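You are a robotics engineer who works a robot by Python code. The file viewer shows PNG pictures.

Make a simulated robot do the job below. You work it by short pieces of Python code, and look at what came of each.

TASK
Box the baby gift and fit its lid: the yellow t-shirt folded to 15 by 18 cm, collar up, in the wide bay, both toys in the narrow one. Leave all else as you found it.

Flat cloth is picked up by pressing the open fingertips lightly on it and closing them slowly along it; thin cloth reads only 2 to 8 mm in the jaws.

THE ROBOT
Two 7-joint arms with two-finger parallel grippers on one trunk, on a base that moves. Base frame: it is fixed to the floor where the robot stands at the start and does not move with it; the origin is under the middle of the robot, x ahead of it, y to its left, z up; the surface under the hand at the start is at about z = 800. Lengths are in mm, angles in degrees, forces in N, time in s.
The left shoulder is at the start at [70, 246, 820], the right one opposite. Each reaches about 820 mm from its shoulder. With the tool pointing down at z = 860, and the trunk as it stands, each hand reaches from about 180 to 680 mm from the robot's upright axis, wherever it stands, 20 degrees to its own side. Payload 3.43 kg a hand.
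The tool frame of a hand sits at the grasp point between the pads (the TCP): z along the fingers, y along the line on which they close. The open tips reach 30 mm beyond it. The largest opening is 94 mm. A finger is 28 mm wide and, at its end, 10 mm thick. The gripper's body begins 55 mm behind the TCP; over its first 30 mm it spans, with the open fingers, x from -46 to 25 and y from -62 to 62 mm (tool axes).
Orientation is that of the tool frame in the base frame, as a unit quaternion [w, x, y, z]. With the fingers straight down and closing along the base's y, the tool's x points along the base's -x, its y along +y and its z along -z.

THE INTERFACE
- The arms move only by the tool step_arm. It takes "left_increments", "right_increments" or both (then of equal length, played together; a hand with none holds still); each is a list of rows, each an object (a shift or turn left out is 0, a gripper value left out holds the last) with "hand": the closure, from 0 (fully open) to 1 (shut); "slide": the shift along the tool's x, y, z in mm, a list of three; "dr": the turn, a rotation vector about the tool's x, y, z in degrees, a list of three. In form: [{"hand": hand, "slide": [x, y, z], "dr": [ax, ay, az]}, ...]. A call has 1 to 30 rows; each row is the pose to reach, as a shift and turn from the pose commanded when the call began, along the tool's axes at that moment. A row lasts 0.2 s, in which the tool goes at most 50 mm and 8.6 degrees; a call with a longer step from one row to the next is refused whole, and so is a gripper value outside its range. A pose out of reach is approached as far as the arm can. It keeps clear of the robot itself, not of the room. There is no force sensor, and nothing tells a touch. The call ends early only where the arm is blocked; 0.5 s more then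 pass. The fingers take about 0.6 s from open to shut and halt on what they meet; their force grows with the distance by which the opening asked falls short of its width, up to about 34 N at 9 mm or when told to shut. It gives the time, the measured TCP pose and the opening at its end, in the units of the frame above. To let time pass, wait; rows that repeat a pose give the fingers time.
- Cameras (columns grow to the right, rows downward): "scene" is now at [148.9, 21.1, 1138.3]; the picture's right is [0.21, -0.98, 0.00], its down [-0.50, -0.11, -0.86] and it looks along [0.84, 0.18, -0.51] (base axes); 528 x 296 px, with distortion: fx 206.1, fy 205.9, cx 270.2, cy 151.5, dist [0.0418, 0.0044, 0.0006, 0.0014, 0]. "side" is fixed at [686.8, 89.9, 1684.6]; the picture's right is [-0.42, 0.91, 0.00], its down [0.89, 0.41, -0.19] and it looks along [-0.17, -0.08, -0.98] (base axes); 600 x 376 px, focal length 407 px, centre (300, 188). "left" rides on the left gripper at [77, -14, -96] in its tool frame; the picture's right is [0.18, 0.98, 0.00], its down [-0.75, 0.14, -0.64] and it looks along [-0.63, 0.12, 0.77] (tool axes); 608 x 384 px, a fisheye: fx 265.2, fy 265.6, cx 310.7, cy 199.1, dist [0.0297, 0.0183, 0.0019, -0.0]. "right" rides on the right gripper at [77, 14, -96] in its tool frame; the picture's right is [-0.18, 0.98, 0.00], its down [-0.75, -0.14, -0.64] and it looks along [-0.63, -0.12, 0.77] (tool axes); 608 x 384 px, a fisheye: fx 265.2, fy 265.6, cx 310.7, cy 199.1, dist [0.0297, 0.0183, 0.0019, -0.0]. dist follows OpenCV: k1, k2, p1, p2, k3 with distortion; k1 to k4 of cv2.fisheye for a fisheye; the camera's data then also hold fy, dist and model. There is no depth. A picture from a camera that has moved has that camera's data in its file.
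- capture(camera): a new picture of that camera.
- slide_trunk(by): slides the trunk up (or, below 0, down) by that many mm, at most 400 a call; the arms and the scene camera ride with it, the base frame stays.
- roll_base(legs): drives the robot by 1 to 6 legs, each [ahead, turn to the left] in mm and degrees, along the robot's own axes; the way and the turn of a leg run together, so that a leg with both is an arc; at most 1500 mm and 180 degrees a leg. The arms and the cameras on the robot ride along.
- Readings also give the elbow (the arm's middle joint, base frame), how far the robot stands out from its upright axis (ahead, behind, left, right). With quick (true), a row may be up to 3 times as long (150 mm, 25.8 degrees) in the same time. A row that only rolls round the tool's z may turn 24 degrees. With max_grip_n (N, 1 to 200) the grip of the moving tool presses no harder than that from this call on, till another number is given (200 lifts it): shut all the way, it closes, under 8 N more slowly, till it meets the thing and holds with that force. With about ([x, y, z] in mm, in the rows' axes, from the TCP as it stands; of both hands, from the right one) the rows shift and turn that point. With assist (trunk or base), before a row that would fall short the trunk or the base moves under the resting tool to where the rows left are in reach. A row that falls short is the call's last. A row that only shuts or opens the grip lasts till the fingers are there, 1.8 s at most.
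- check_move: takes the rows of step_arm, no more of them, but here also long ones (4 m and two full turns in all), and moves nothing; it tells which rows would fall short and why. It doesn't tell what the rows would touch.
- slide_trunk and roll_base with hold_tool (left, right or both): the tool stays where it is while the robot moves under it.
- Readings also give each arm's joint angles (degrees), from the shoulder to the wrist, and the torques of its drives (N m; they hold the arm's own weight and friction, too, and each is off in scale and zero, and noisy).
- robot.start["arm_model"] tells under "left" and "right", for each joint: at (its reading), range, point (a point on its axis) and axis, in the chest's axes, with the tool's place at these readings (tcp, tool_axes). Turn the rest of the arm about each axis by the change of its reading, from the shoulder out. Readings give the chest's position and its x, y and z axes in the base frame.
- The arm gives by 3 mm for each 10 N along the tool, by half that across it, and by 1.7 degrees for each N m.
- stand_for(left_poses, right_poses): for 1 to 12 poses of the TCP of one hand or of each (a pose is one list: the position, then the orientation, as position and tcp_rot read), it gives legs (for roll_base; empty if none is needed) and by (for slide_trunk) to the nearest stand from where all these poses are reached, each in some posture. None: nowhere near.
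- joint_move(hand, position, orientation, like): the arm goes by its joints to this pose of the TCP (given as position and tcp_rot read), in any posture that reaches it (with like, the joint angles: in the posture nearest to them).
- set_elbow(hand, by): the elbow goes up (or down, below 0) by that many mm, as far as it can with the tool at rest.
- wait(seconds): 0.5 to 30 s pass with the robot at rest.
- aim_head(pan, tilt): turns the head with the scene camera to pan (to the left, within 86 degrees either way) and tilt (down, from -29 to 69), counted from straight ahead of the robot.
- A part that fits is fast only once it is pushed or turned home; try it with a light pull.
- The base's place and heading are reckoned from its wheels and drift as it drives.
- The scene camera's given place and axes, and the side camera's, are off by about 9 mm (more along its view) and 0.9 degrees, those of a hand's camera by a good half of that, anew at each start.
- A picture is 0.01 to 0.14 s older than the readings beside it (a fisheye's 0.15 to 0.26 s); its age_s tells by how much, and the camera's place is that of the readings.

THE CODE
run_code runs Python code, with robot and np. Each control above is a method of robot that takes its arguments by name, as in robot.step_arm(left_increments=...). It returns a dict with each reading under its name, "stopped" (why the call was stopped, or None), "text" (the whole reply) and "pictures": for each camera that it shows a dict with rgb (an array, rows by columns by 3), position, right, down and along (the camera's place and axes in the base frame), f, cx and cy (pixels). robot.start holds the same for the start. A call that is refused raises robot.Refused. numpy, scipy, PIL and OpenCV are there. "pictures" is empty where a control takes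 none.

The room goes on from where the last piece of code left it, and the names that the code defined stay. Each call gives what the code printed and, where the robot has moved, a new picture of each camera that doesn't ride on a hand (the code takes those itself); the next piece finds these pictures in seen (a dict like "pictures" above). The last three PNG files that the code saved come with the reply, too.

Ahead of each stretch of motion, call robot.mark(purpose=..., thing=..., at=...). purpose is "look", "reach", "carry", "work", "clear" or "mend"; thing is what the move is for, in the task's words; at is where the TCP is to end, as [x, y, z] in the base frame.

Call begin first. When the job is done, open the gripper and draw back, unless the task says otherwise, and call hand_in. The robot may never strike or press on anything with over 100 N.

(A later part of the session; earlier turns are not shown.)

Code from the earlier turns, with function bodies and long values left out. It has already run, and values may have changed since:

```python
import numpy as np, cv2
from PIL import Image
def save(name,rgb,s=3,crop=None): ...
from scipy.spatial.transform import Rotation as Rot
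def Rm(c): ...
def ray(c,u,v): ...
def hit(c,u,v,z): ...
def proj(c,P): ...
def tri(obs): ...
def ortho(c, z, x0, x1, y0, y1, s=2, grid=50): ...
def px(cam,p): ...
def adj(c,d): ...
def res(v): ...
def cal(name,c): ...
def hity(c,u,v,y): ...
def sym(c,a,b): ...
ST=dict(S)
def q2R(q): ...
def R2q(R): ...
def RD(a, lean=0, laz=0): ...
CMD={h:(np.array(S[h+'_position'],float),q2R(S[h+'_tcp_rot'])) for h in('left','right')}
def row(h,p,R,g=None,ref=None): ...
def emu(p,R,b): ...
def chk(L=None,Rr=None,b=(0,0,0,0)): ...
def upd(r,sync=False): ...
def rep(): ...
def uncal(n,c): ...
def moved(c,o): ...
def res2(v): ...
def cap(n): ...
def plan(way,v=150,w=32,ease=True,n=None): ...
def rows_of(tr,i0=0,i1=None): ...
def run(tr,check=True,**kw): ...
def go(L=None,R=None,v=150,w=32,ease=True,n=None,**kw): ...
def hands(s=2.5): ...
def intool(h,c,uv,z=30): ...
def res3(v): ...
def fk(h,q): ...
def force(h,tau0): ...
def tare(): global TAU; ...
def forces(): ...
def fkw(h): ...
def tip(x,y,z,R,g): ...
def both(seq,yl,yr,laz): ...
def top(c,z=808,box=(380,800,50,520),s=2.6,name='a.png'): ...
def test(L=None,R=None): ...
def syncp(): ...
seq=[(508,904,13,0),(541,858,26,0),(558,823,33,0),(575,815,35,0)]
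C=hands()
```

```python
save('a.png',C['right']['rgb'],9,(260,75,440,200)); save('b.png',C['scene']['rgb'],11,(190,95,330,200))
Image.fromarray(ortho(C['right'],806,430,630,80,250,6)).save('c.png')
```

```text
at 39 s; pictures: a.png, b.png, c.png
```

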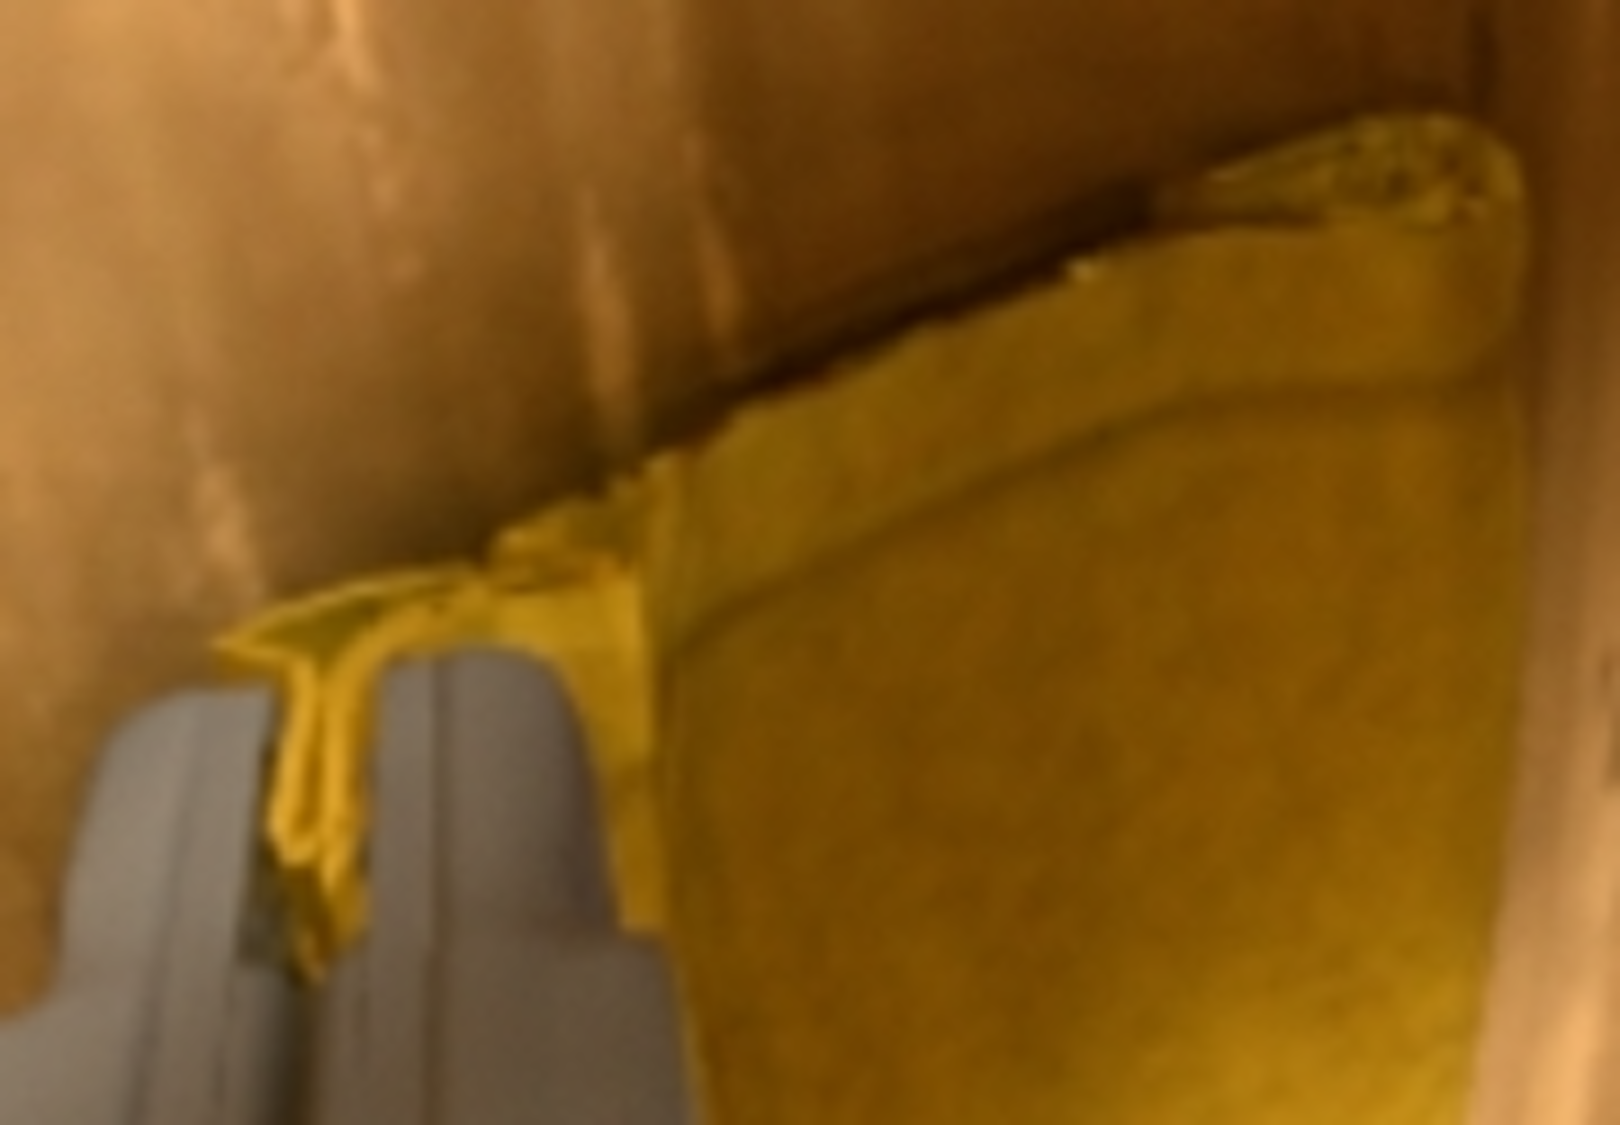

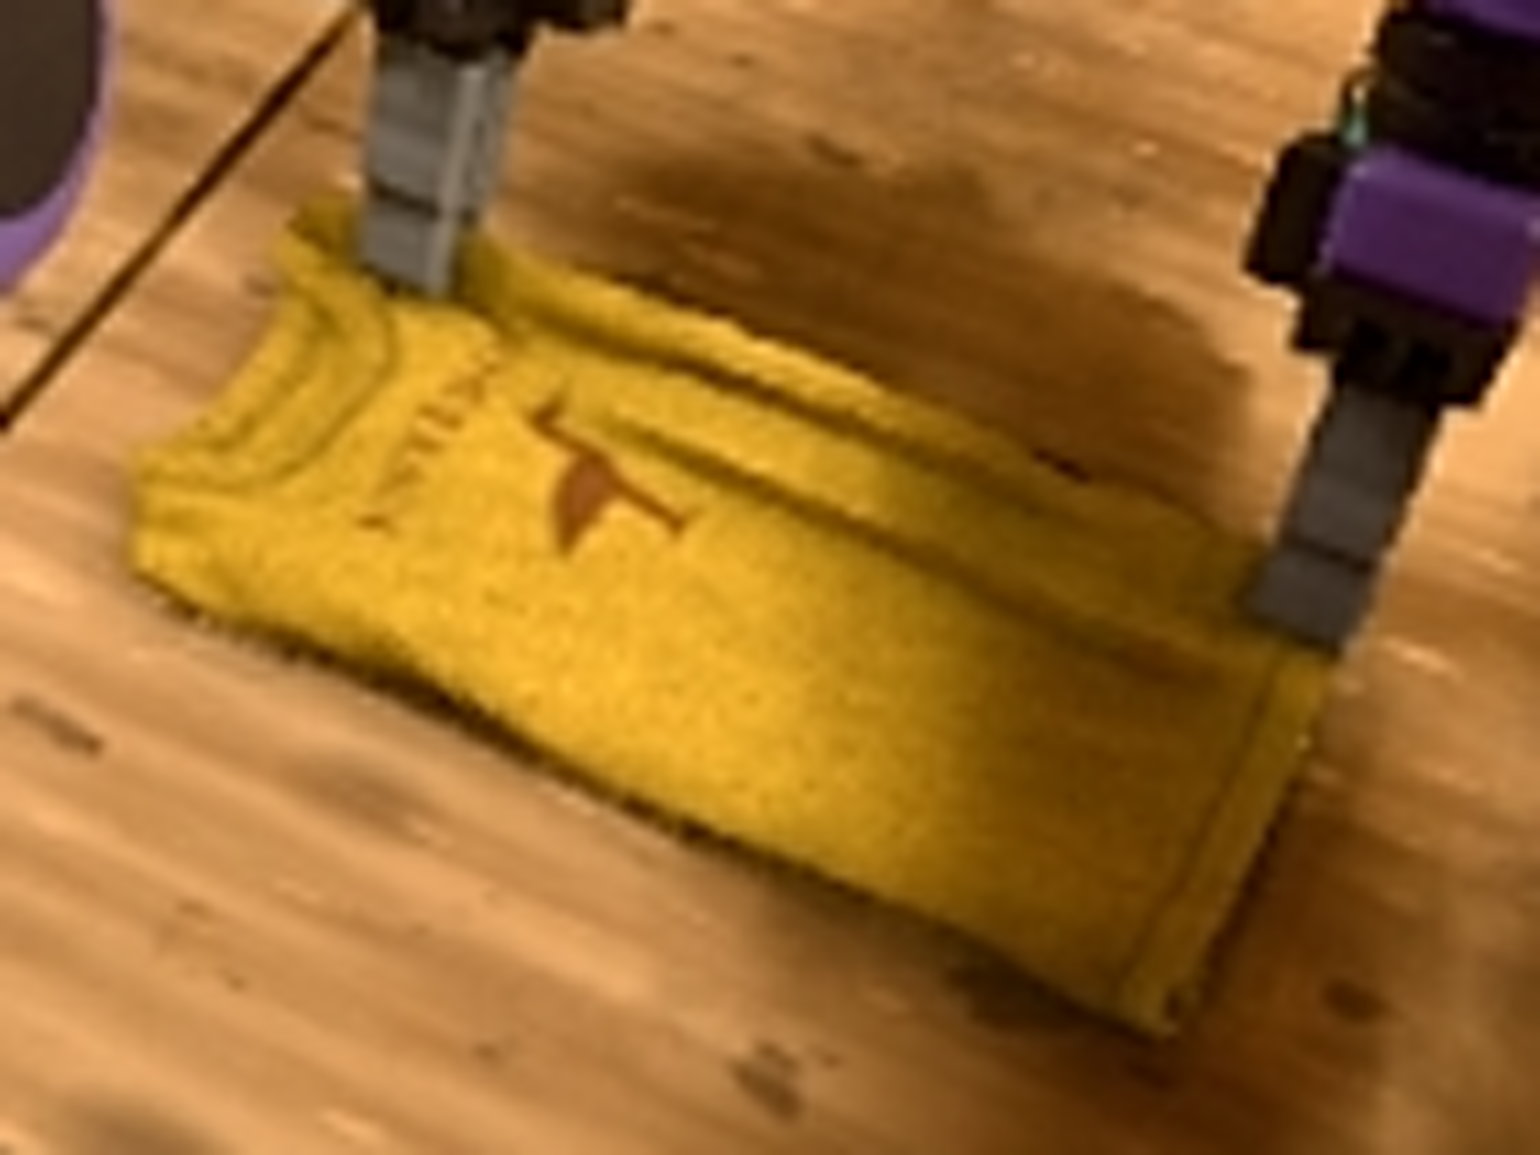

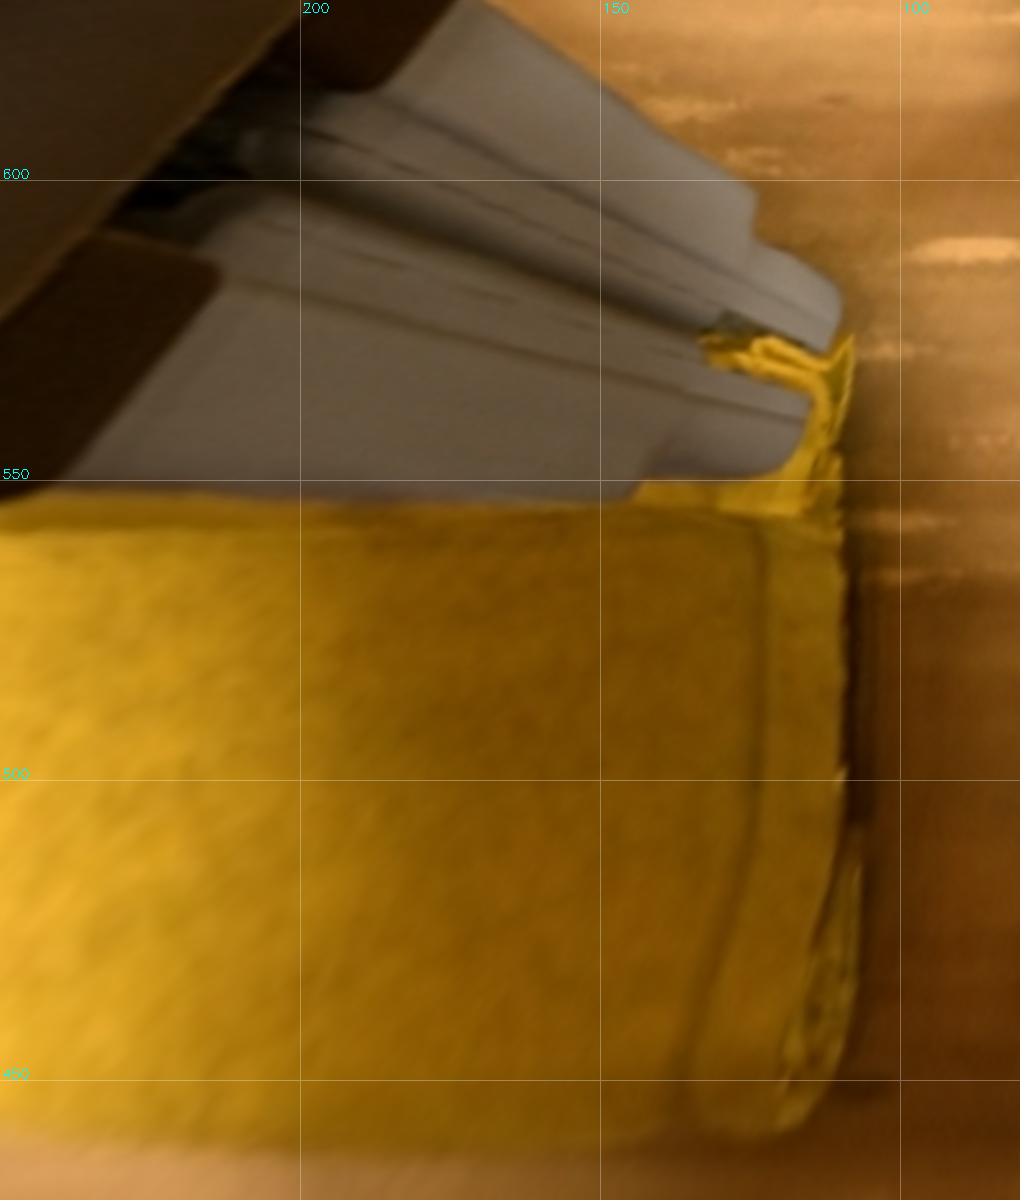

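```python
def two(seqL,seqR,yl,yr,laz):
    return dict(L=[tip(x,yl,z,RD(90,le,laz),g) for x,z,le,g in seqL],R=[tip(x,yr,z,RD(270,le,laz),g) for x,z,le,g in seqR])
go(**two([(581,815,34,0)],[(587,817,35,0)],409,122,0),v=40)
robot.mark(purpose='clear',thing='yellow t-shirt',at=[632,408,862])
go(**two([(579,817,33,14),(579,819,32,26),(618,826,19,26),(628,848,12,30)],[(584,819,34,14),(584,821,33,26),(622,828,20,26),(632,850,12,30)],409,122,0),v=70,w=25)
C=hands(); top(C['side'])
```

```text
t 40.6 stopped None base [111.8, 31.7, 17.5] chest [111.8, 30.9, 1078.2]
left [598.2 408.  840.3] err [ 0.4 -1.   0.4] [ 0.5  0.3 -0.3] gap 4.6 
   q [99.1, -4.4, 7.3, 31.1, 32.4, -127.6, -53.5] tau [20.54, -0.07, 0.6, -6.64, -0.26, -0.57, 0.08]
right [603.7 120.8 841.9] err [-0.5 -1.2  0.3] [-0.   0.4 -0.2] gap 4.7 
   q [92.7, 17.6, 70.5, 65.3, -11.9, -111.8, 5.9] tau [15.42, 0.14, 7.81, -2.22, 0.31, -0.14, -0.01]
t 42.6 stopped None base [111.8, 31.7, 17.5] chest [114.0, 32.0, 1076.9]
left [633.9 409.  876.9] err [-0.3  0.  -0.4] [ 0.1  0.1 -0.2] gap 29.5 
   q [117.9, -2.6, 6.5, 54.7, 19.2, -89.7, -72.8] tau [20.57, 0.96, 0.79, -6.38, -0.17, -0.09, 0.0]
right [638.5 121.8 877.1] err [ 0.3 -0.2 -2.2] [ 0.1  0.3 -0.2] gap 29.5 
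   q [102.0, 21.8, 70.3, 77.6, -33.5, -98.9, 8.2] tau [15.4, -0.04, 8.8, -2.49, 0.16, -0.15, 0.06]
at 43 s; pictures: scene, side, l.png, r.png, a.png
```

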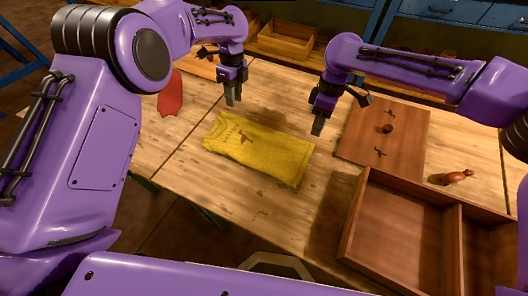

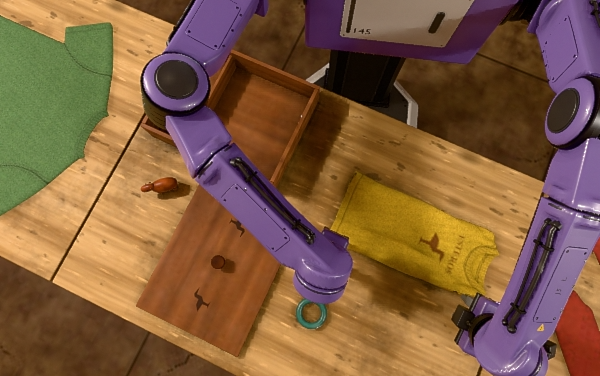

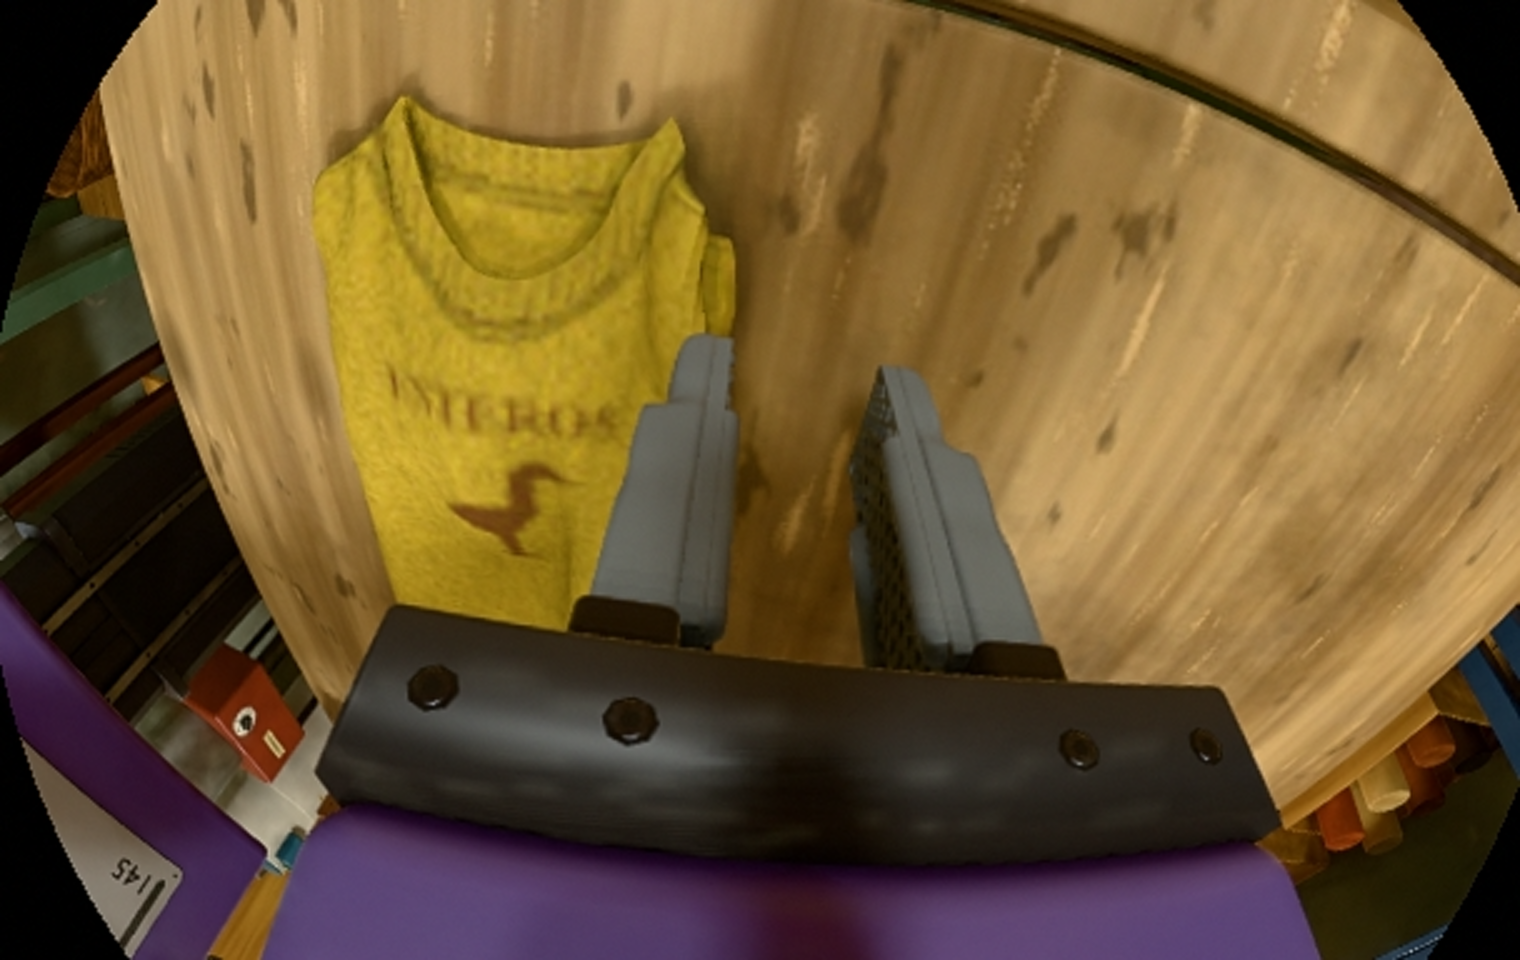

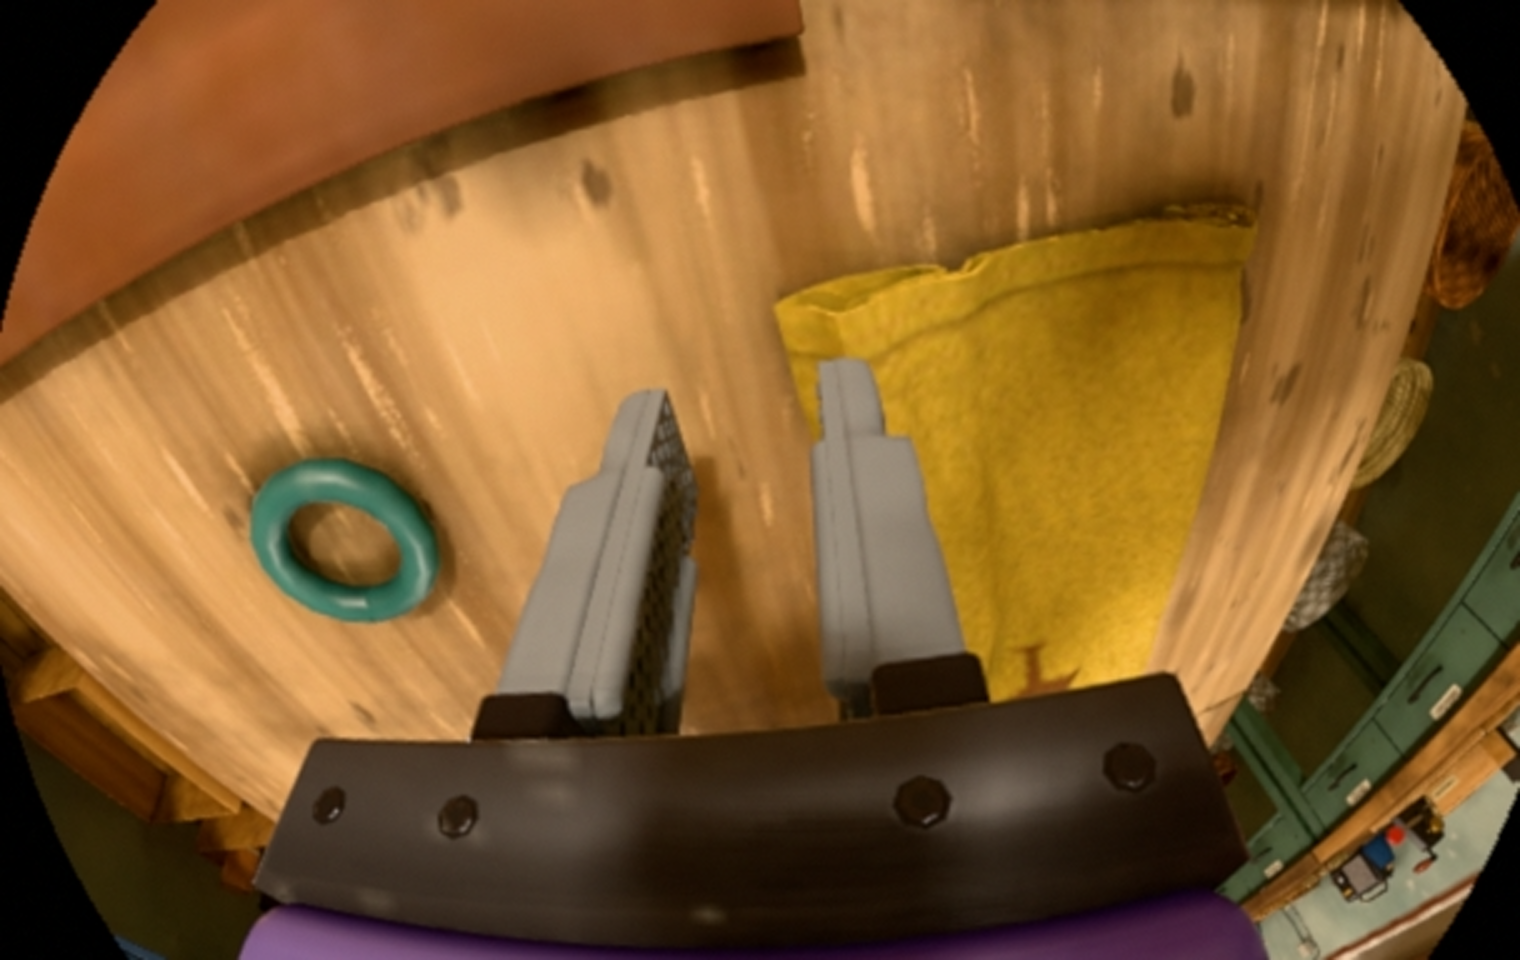

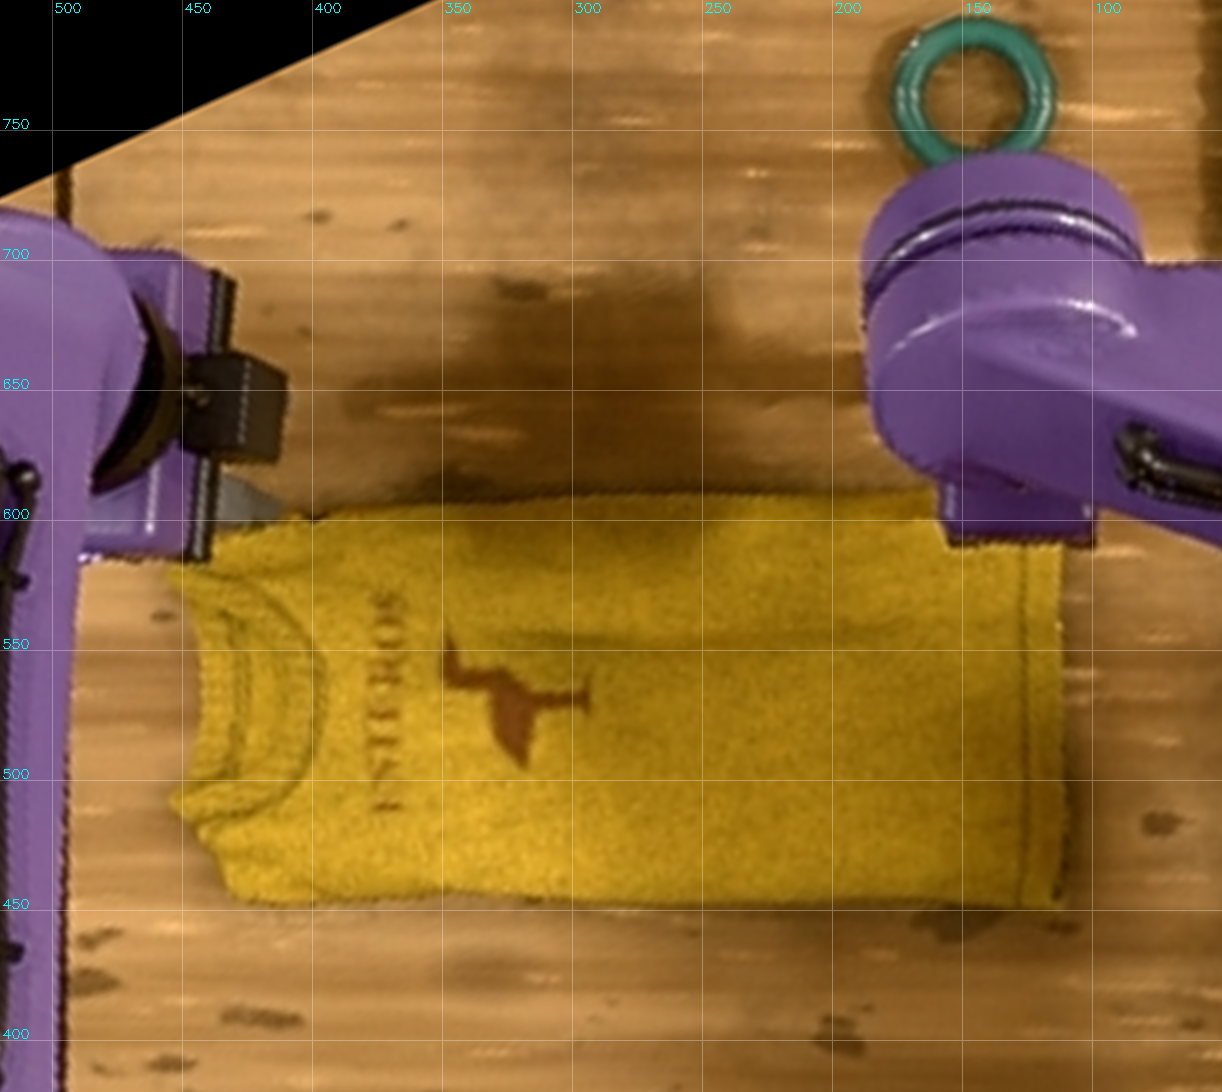

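```python
for le in (0,5,9,13):
    print(le,end=' ')
    test(L=[tip(520,370,870,RD(135,le,180),50),tip(472,275,850,RD(180,le,180),72),tip(472,269,806,RD(180,le,180),72),tip(472,303,806,RD(180,le,180),0),tip(472,330,960,RD(180,le,180),0),tip(472,310,1045,RD(180,le,180),0)],
         R=[tip(620,170,870,RD(315,le,0),50),tip(591,262,850,RD(360,le,0),72),tip(591,269,806,RD(360,le,0),72),tip(591,303,806,RD(360,le,0),0),tip(591,330,960,RD(360,le,0),0),tip(591,310,1045,RD(360,le,0),0)])
def pairpose(x,y,z,yaw,lean=0,out=7,half=59.5,g=0):
    # yaw = azimuth of the collar direction; lean toward the fold side (away from the collar)
    Rz=Rot.from_euler('z',yaw-90,degrees=True).as_matrix(); Rl=Rot.from_euler('x',lean,degrees=True).as_matrix(); o=[]
    for s,a,la in((-1,180,180),(1,360,0)):
        R=Rz@Rl@RD(a,out,la); p=np.array([x,y,z])+Rz@[s*half,0,0]; o.append(tip(*p,R,g))
    return o
print(pairpose(0,0,0,0,25)[0][1][:,2])
for b in [(20,15,-8,0),(50,20,-8,60),(50,20,-8,120),(0,10,-8,0)]:
    seq=[pairpose(545,-20,1045,35),pairpose(545,-135,1045,0),pairpose(545,-135,960,0),pairpose(480,-135,880,0,15),pairpose(398,-135,827,0,25),pairpose(380,-135,900,0,15)]
    # express in the present stand
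    def E(p,R):
        p2,R2=emu(p,R,b); Rz=Rot.from_euler('z',17.5,degrees=True).as_matrix(); return Rz@p2+[111.8,31.7,0],Rz@R2,0
    print(b,end=' '); test(L=[E(*s[0][:2]) for s in seq],R=[E(*s[1][:2]) for s in seq])
```

```text
0 right hand would fall short: row 5, 6 (row 5: the arm would meet the robot's body; short by 21.0 mm and 0.0 degrees; the last pose is in reach with the trunk moved by 100.0 mm; with assist the robot looks for a place from which the rows are in reach)
5 right hand would fall short: row 5, 6 (row 5: the arm would meet the robot's body; short by 54.0 mm and 0.0 degrees; the last pose is in reach with the trunk moved by 100.0 mm; with assist the robot looks for a place from which the rows are in reach)
9 right hand would fall short: row 5, 6 (row 5: joint 2 at its end (1 is at the shoulder); short by 77.0 mm and 0.0 degrees; the last pose is in reach with the trunk moved by 100.0 mm; with assist the robot looks for a place from which the rows are in reach)
13 right hand would fall short: row 5, 6 (row 5: joint 2 at its end (1 is at the shoulder); short by 120.0 mm and 0.0 degrees; no clear posture reaches the last pose from here; it does with the base 100.0 mm ahead and 0.0 to the left; it does with the tool turned by [29.0, 0.0, -7.0] degrees about the base axes; with assist the robot looks for a place from which the rows are in reach)
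[ 0.41946813 -0.12186934 -0.89955231]
(20, 15, -8, 0) every row is in reach
(50, 20, -8, 60) right hand would fall short: row 5, 6 (row 5: joint 4 at its end (1 is at the shoulder); short by 9.0 mm and 1.0 degrees; the last pose is in reach with the trunk moved by 100.0 mm; with assist the robot looks for a place from which the rows are in reach)
(50, 20, -8, 120) every row is in reach
(0, 10, -8, 0) every row is in reach
at 43 s; pictures: scene, side
```

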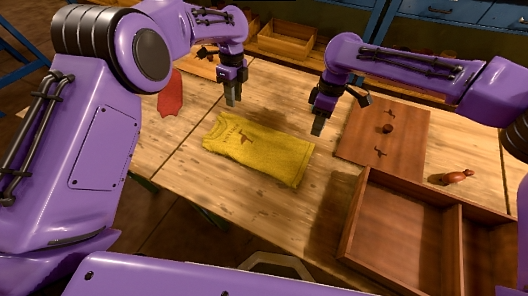

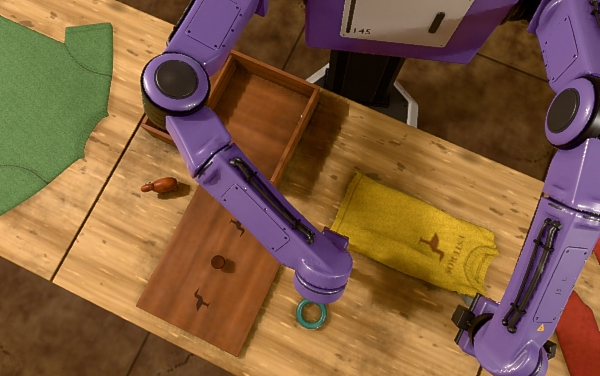

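```python
LE=5
def RL(): return RD(180,LE,180)
def RR(): return RD(360,LE,0)
Lw=[tip(540,360,868,RD(135,0,180),50),tip(474,273,850,RD(178,LE,180),72),tip(472,269,832,RL(),72)]
Rw=[tip(615,185,868,RD(315,8,0),50),tip(592,263,850,RD(358,LE,0),72),tip(591,269,832,RR(),72)]
up=[(303,806),(300,900),(280,980),(230,1045)]
test(L=Lw+[tip(472,y,z,RL(),0) for y,z in up],R=Rw+[tip(591,y,z,RR(),0) for y,z in up])
robot.mark(purpose='reach',thing='yellow t-shirt, cross fold line',at=[472,269,837])
go(L=Lw,R=Rw,v=150,w=36)
C=hands(); save('a.png',C['scene']['rgb'],6,(150,70,400,220))
```

```text
every row is in reach
t 46.6 stopped None base [111.8, 31.7, 17.5] chest [112.8, 30.9, 1078.2]
left [470.6 267.3 862.8] err [ 1.2 -1.7  0.9] [0.2 0.2 0. ] gap 71.8 
   q [156.3, -11.9, 17.8, 123.3, 13.9, -30.0, 5.8] tau [11.09, 4.79, -0.05, -4.49, -0.02, 0.06, 0.01]
right [591.9 266.8 862.4] err [-1.7 -2.2  0.5] [0.1 0.4 0.1] gap 71.8 
   q [87.6, -2.7, 88.8, 58.1, -51.7, -108.0, -67.2] tau [14.65, -0.55, 7.93, -0.34, 0.02, 0.07, -0.03]
at 47 s; pictures: scene, side, l.png, r.png, a.png
```

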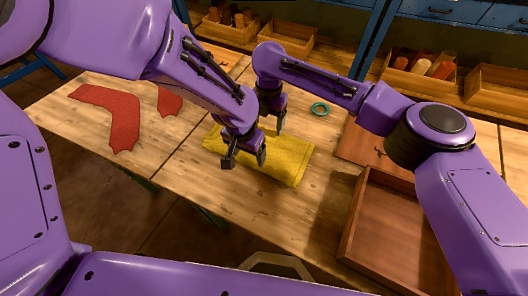

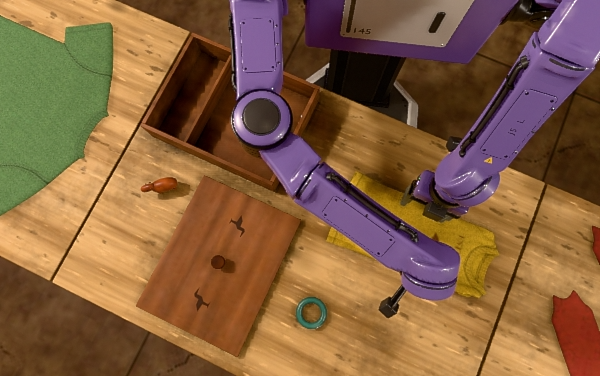

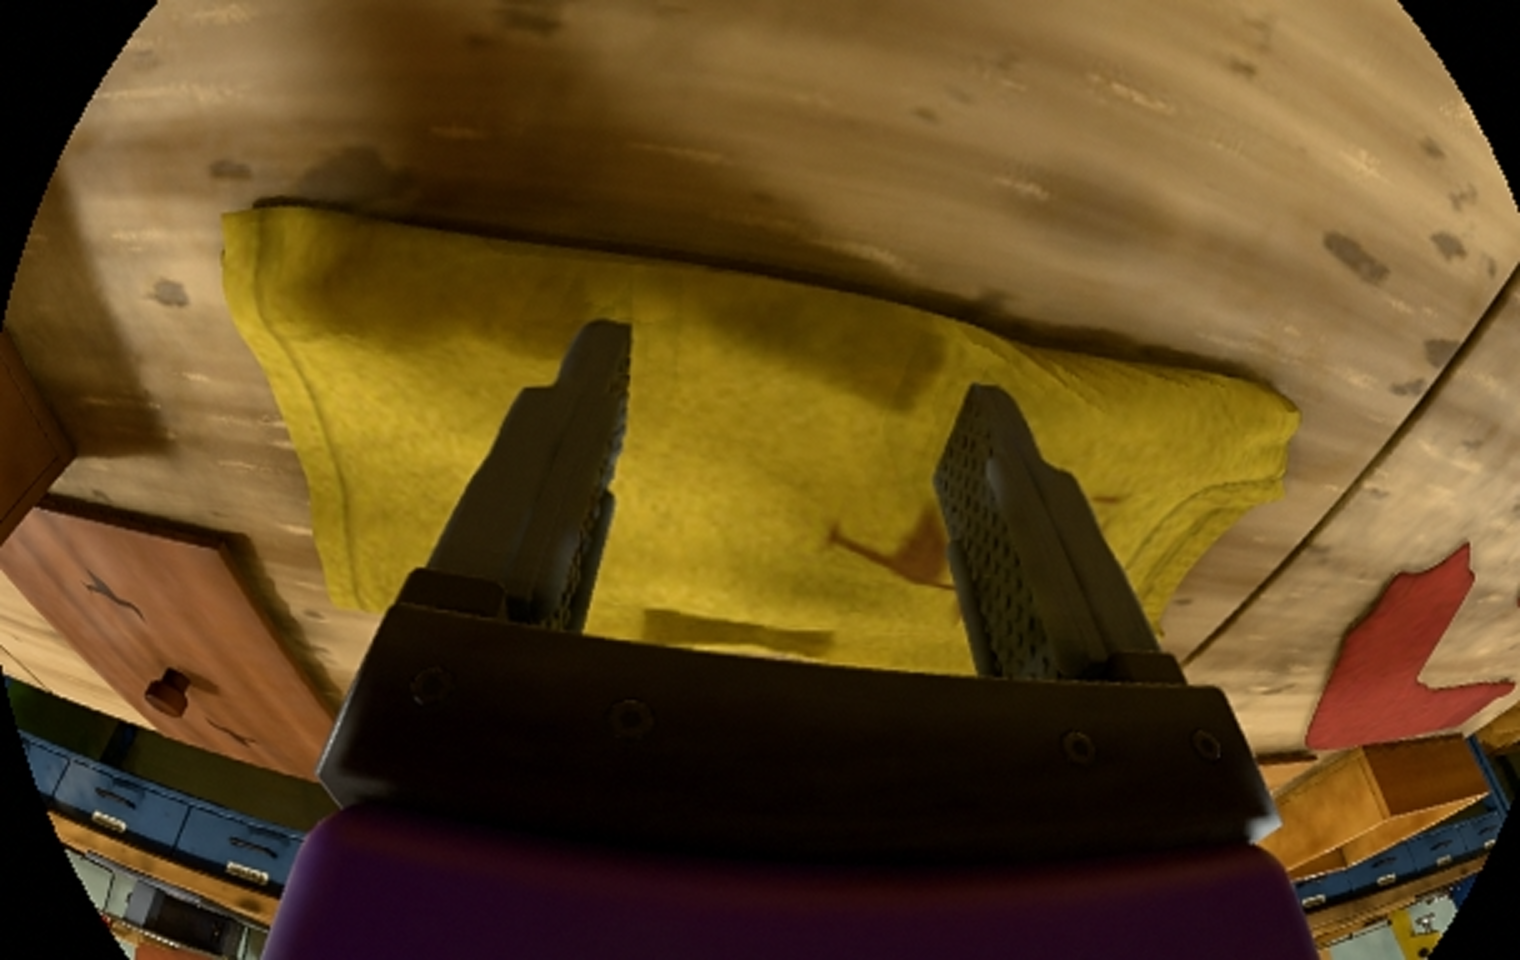

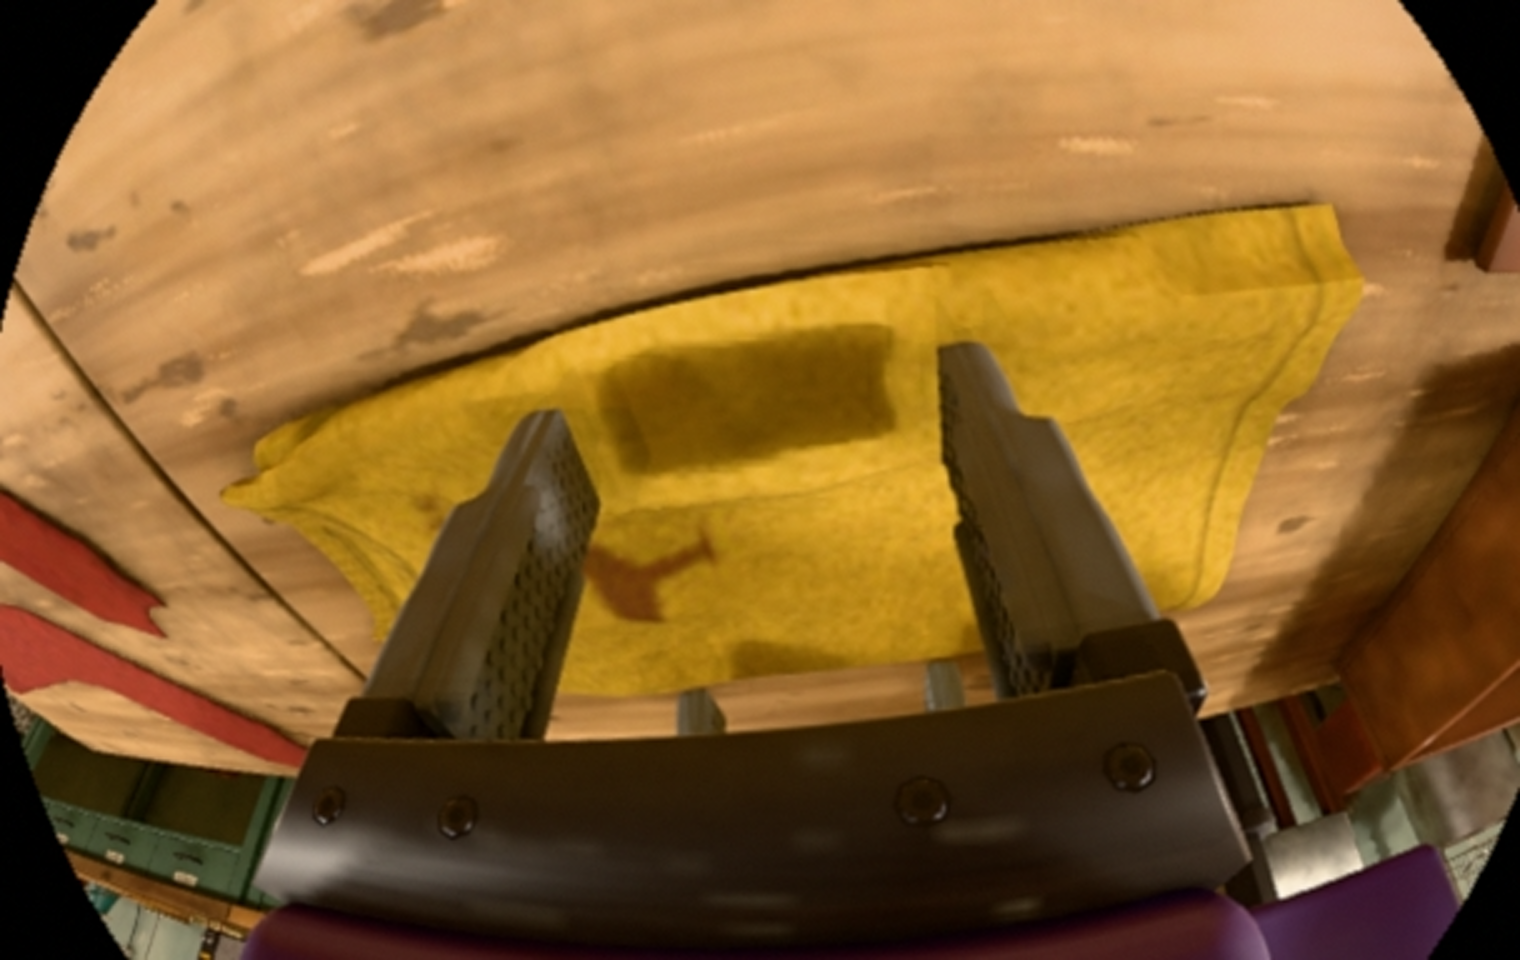

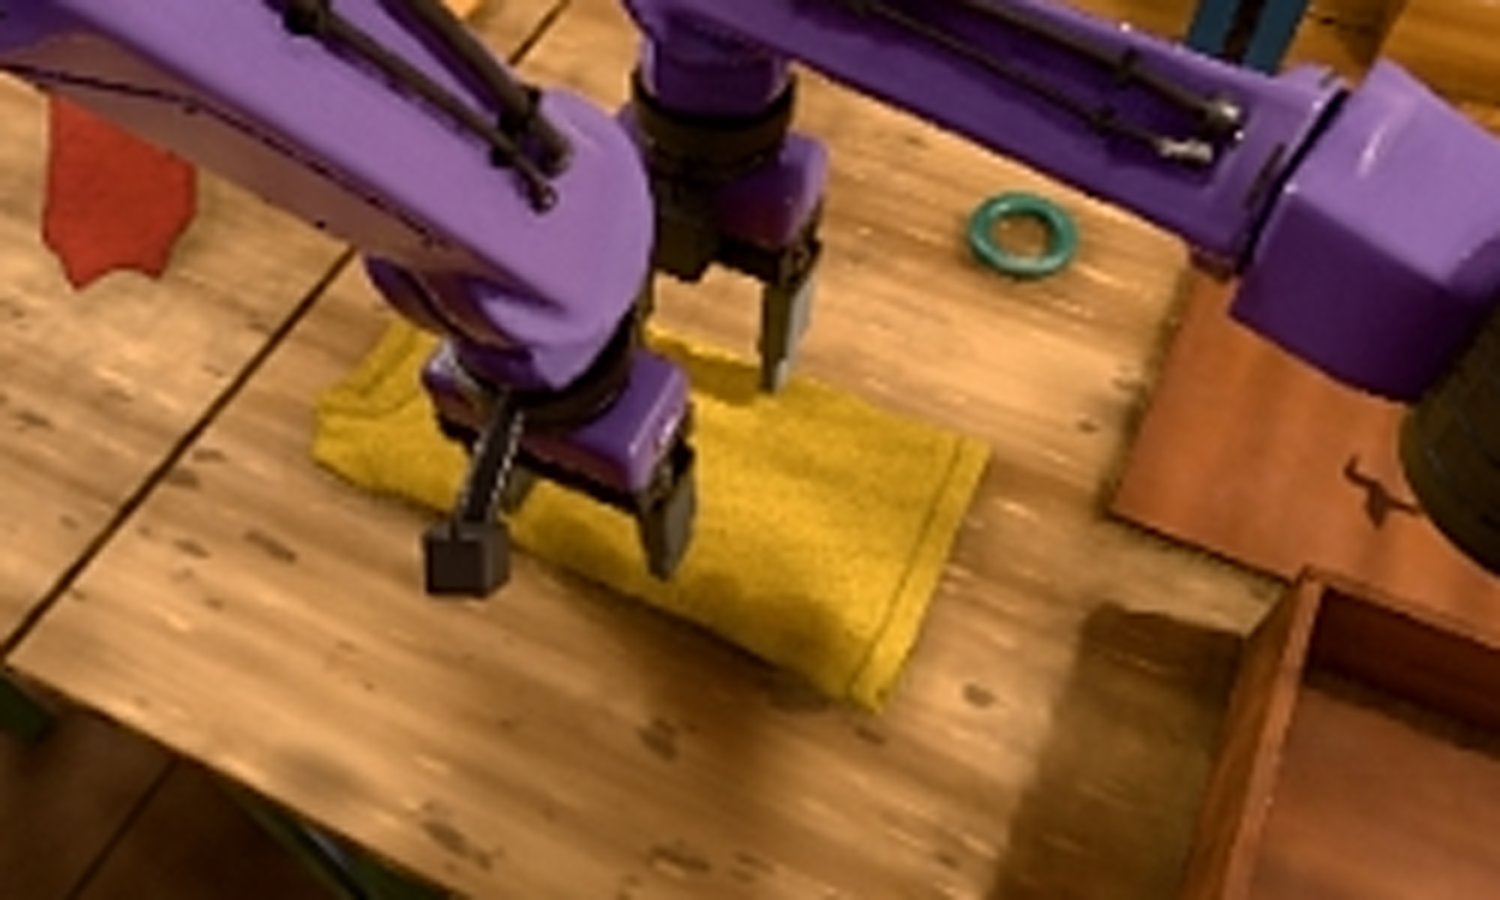

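```python
syncp(); tare(); LE=3
go(L=[tip(472,269,802,RL(),72)],R=[tip(591,269,802,RR(),72)],v=40); forces()
if all(833<ST[h+'_position'][2]<841 for h in('left','right')):
    robot.mark(purpose='work',thing='yellow t-shirt, pinch the cross fold',at=[472,302,835])
    go(L=[tip(472,301,802,RL(),0)],R=[tip(591,301,802,RR(),0)],ease=False,n=13); forces()
C=hands(); save('a.png',C['scene']['rgb'],6,(150,70,400,220))
```

```text
t 48.1 stopped None base [111.8, 31.7, 17.5] chest [111.6, 30.3, 1077.5]
left [467.  268.7 835.1] err [-3.4 -0.3  3.1] [ 0.2  0.  -0.1] gap 71.8 
   q [150.8, -13.1, 16.7, 121.6, 13.2, -27.7, 4.9] tau [8.88, 3.91, -0.12, -3.13, 0.0, -0.08, 0.07]
right [594.2 269.3 833.8] err [1.6 0.3 1.8] [-0.   0.2 -0.1] gap 71.8 
   q [85.6, -3.8, 86.3, 57.2, -56.4, -103.3, -69.2] tau [12.55, -0.62, 5.47, 0.58, -0.02, 0.07, 0.08]
F {'left': (array([ 0.5, -0.2,  6.3]), 6.8), 'right': (array([0.4, 0.2, 5.4]), 5.6)}
t 51.7 stopped None base [111.8, 31.7, 17.5] chest [110.4, 30.4, 1077.7]
left [468.5 300.4 834.6] err [-1.9 -0.6  2.6] [ 0.2  0.  -0.2] gap 8.4 
   q [149.6, -9.5, 12.6, 121.5, 11.0, -27.7, 1.4] tau [9.21, 1.91, -1.2, -3.08, -0.16, -0.09, 0.02]
right [595.2 300.9 834.2] err [ 2.6 -0.1  2.2] [ 0.  -0.   0.1] gap 8.6 
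   q [85.4, -13.1, 86.2, 43.3, -55.7, -103.5, -73.7] tau [12.31, -0.95, 4.88, 0.34, 0.05, 0.48, 0.08]
F {'left': (array([ 0.4, -2.7,  7. ]), 7.0), 'right': (array([-0.4, -2.4,  7.3]), 6.4)}
at 52 s; pictures: scene, side, l.png, r.png, a.png
```

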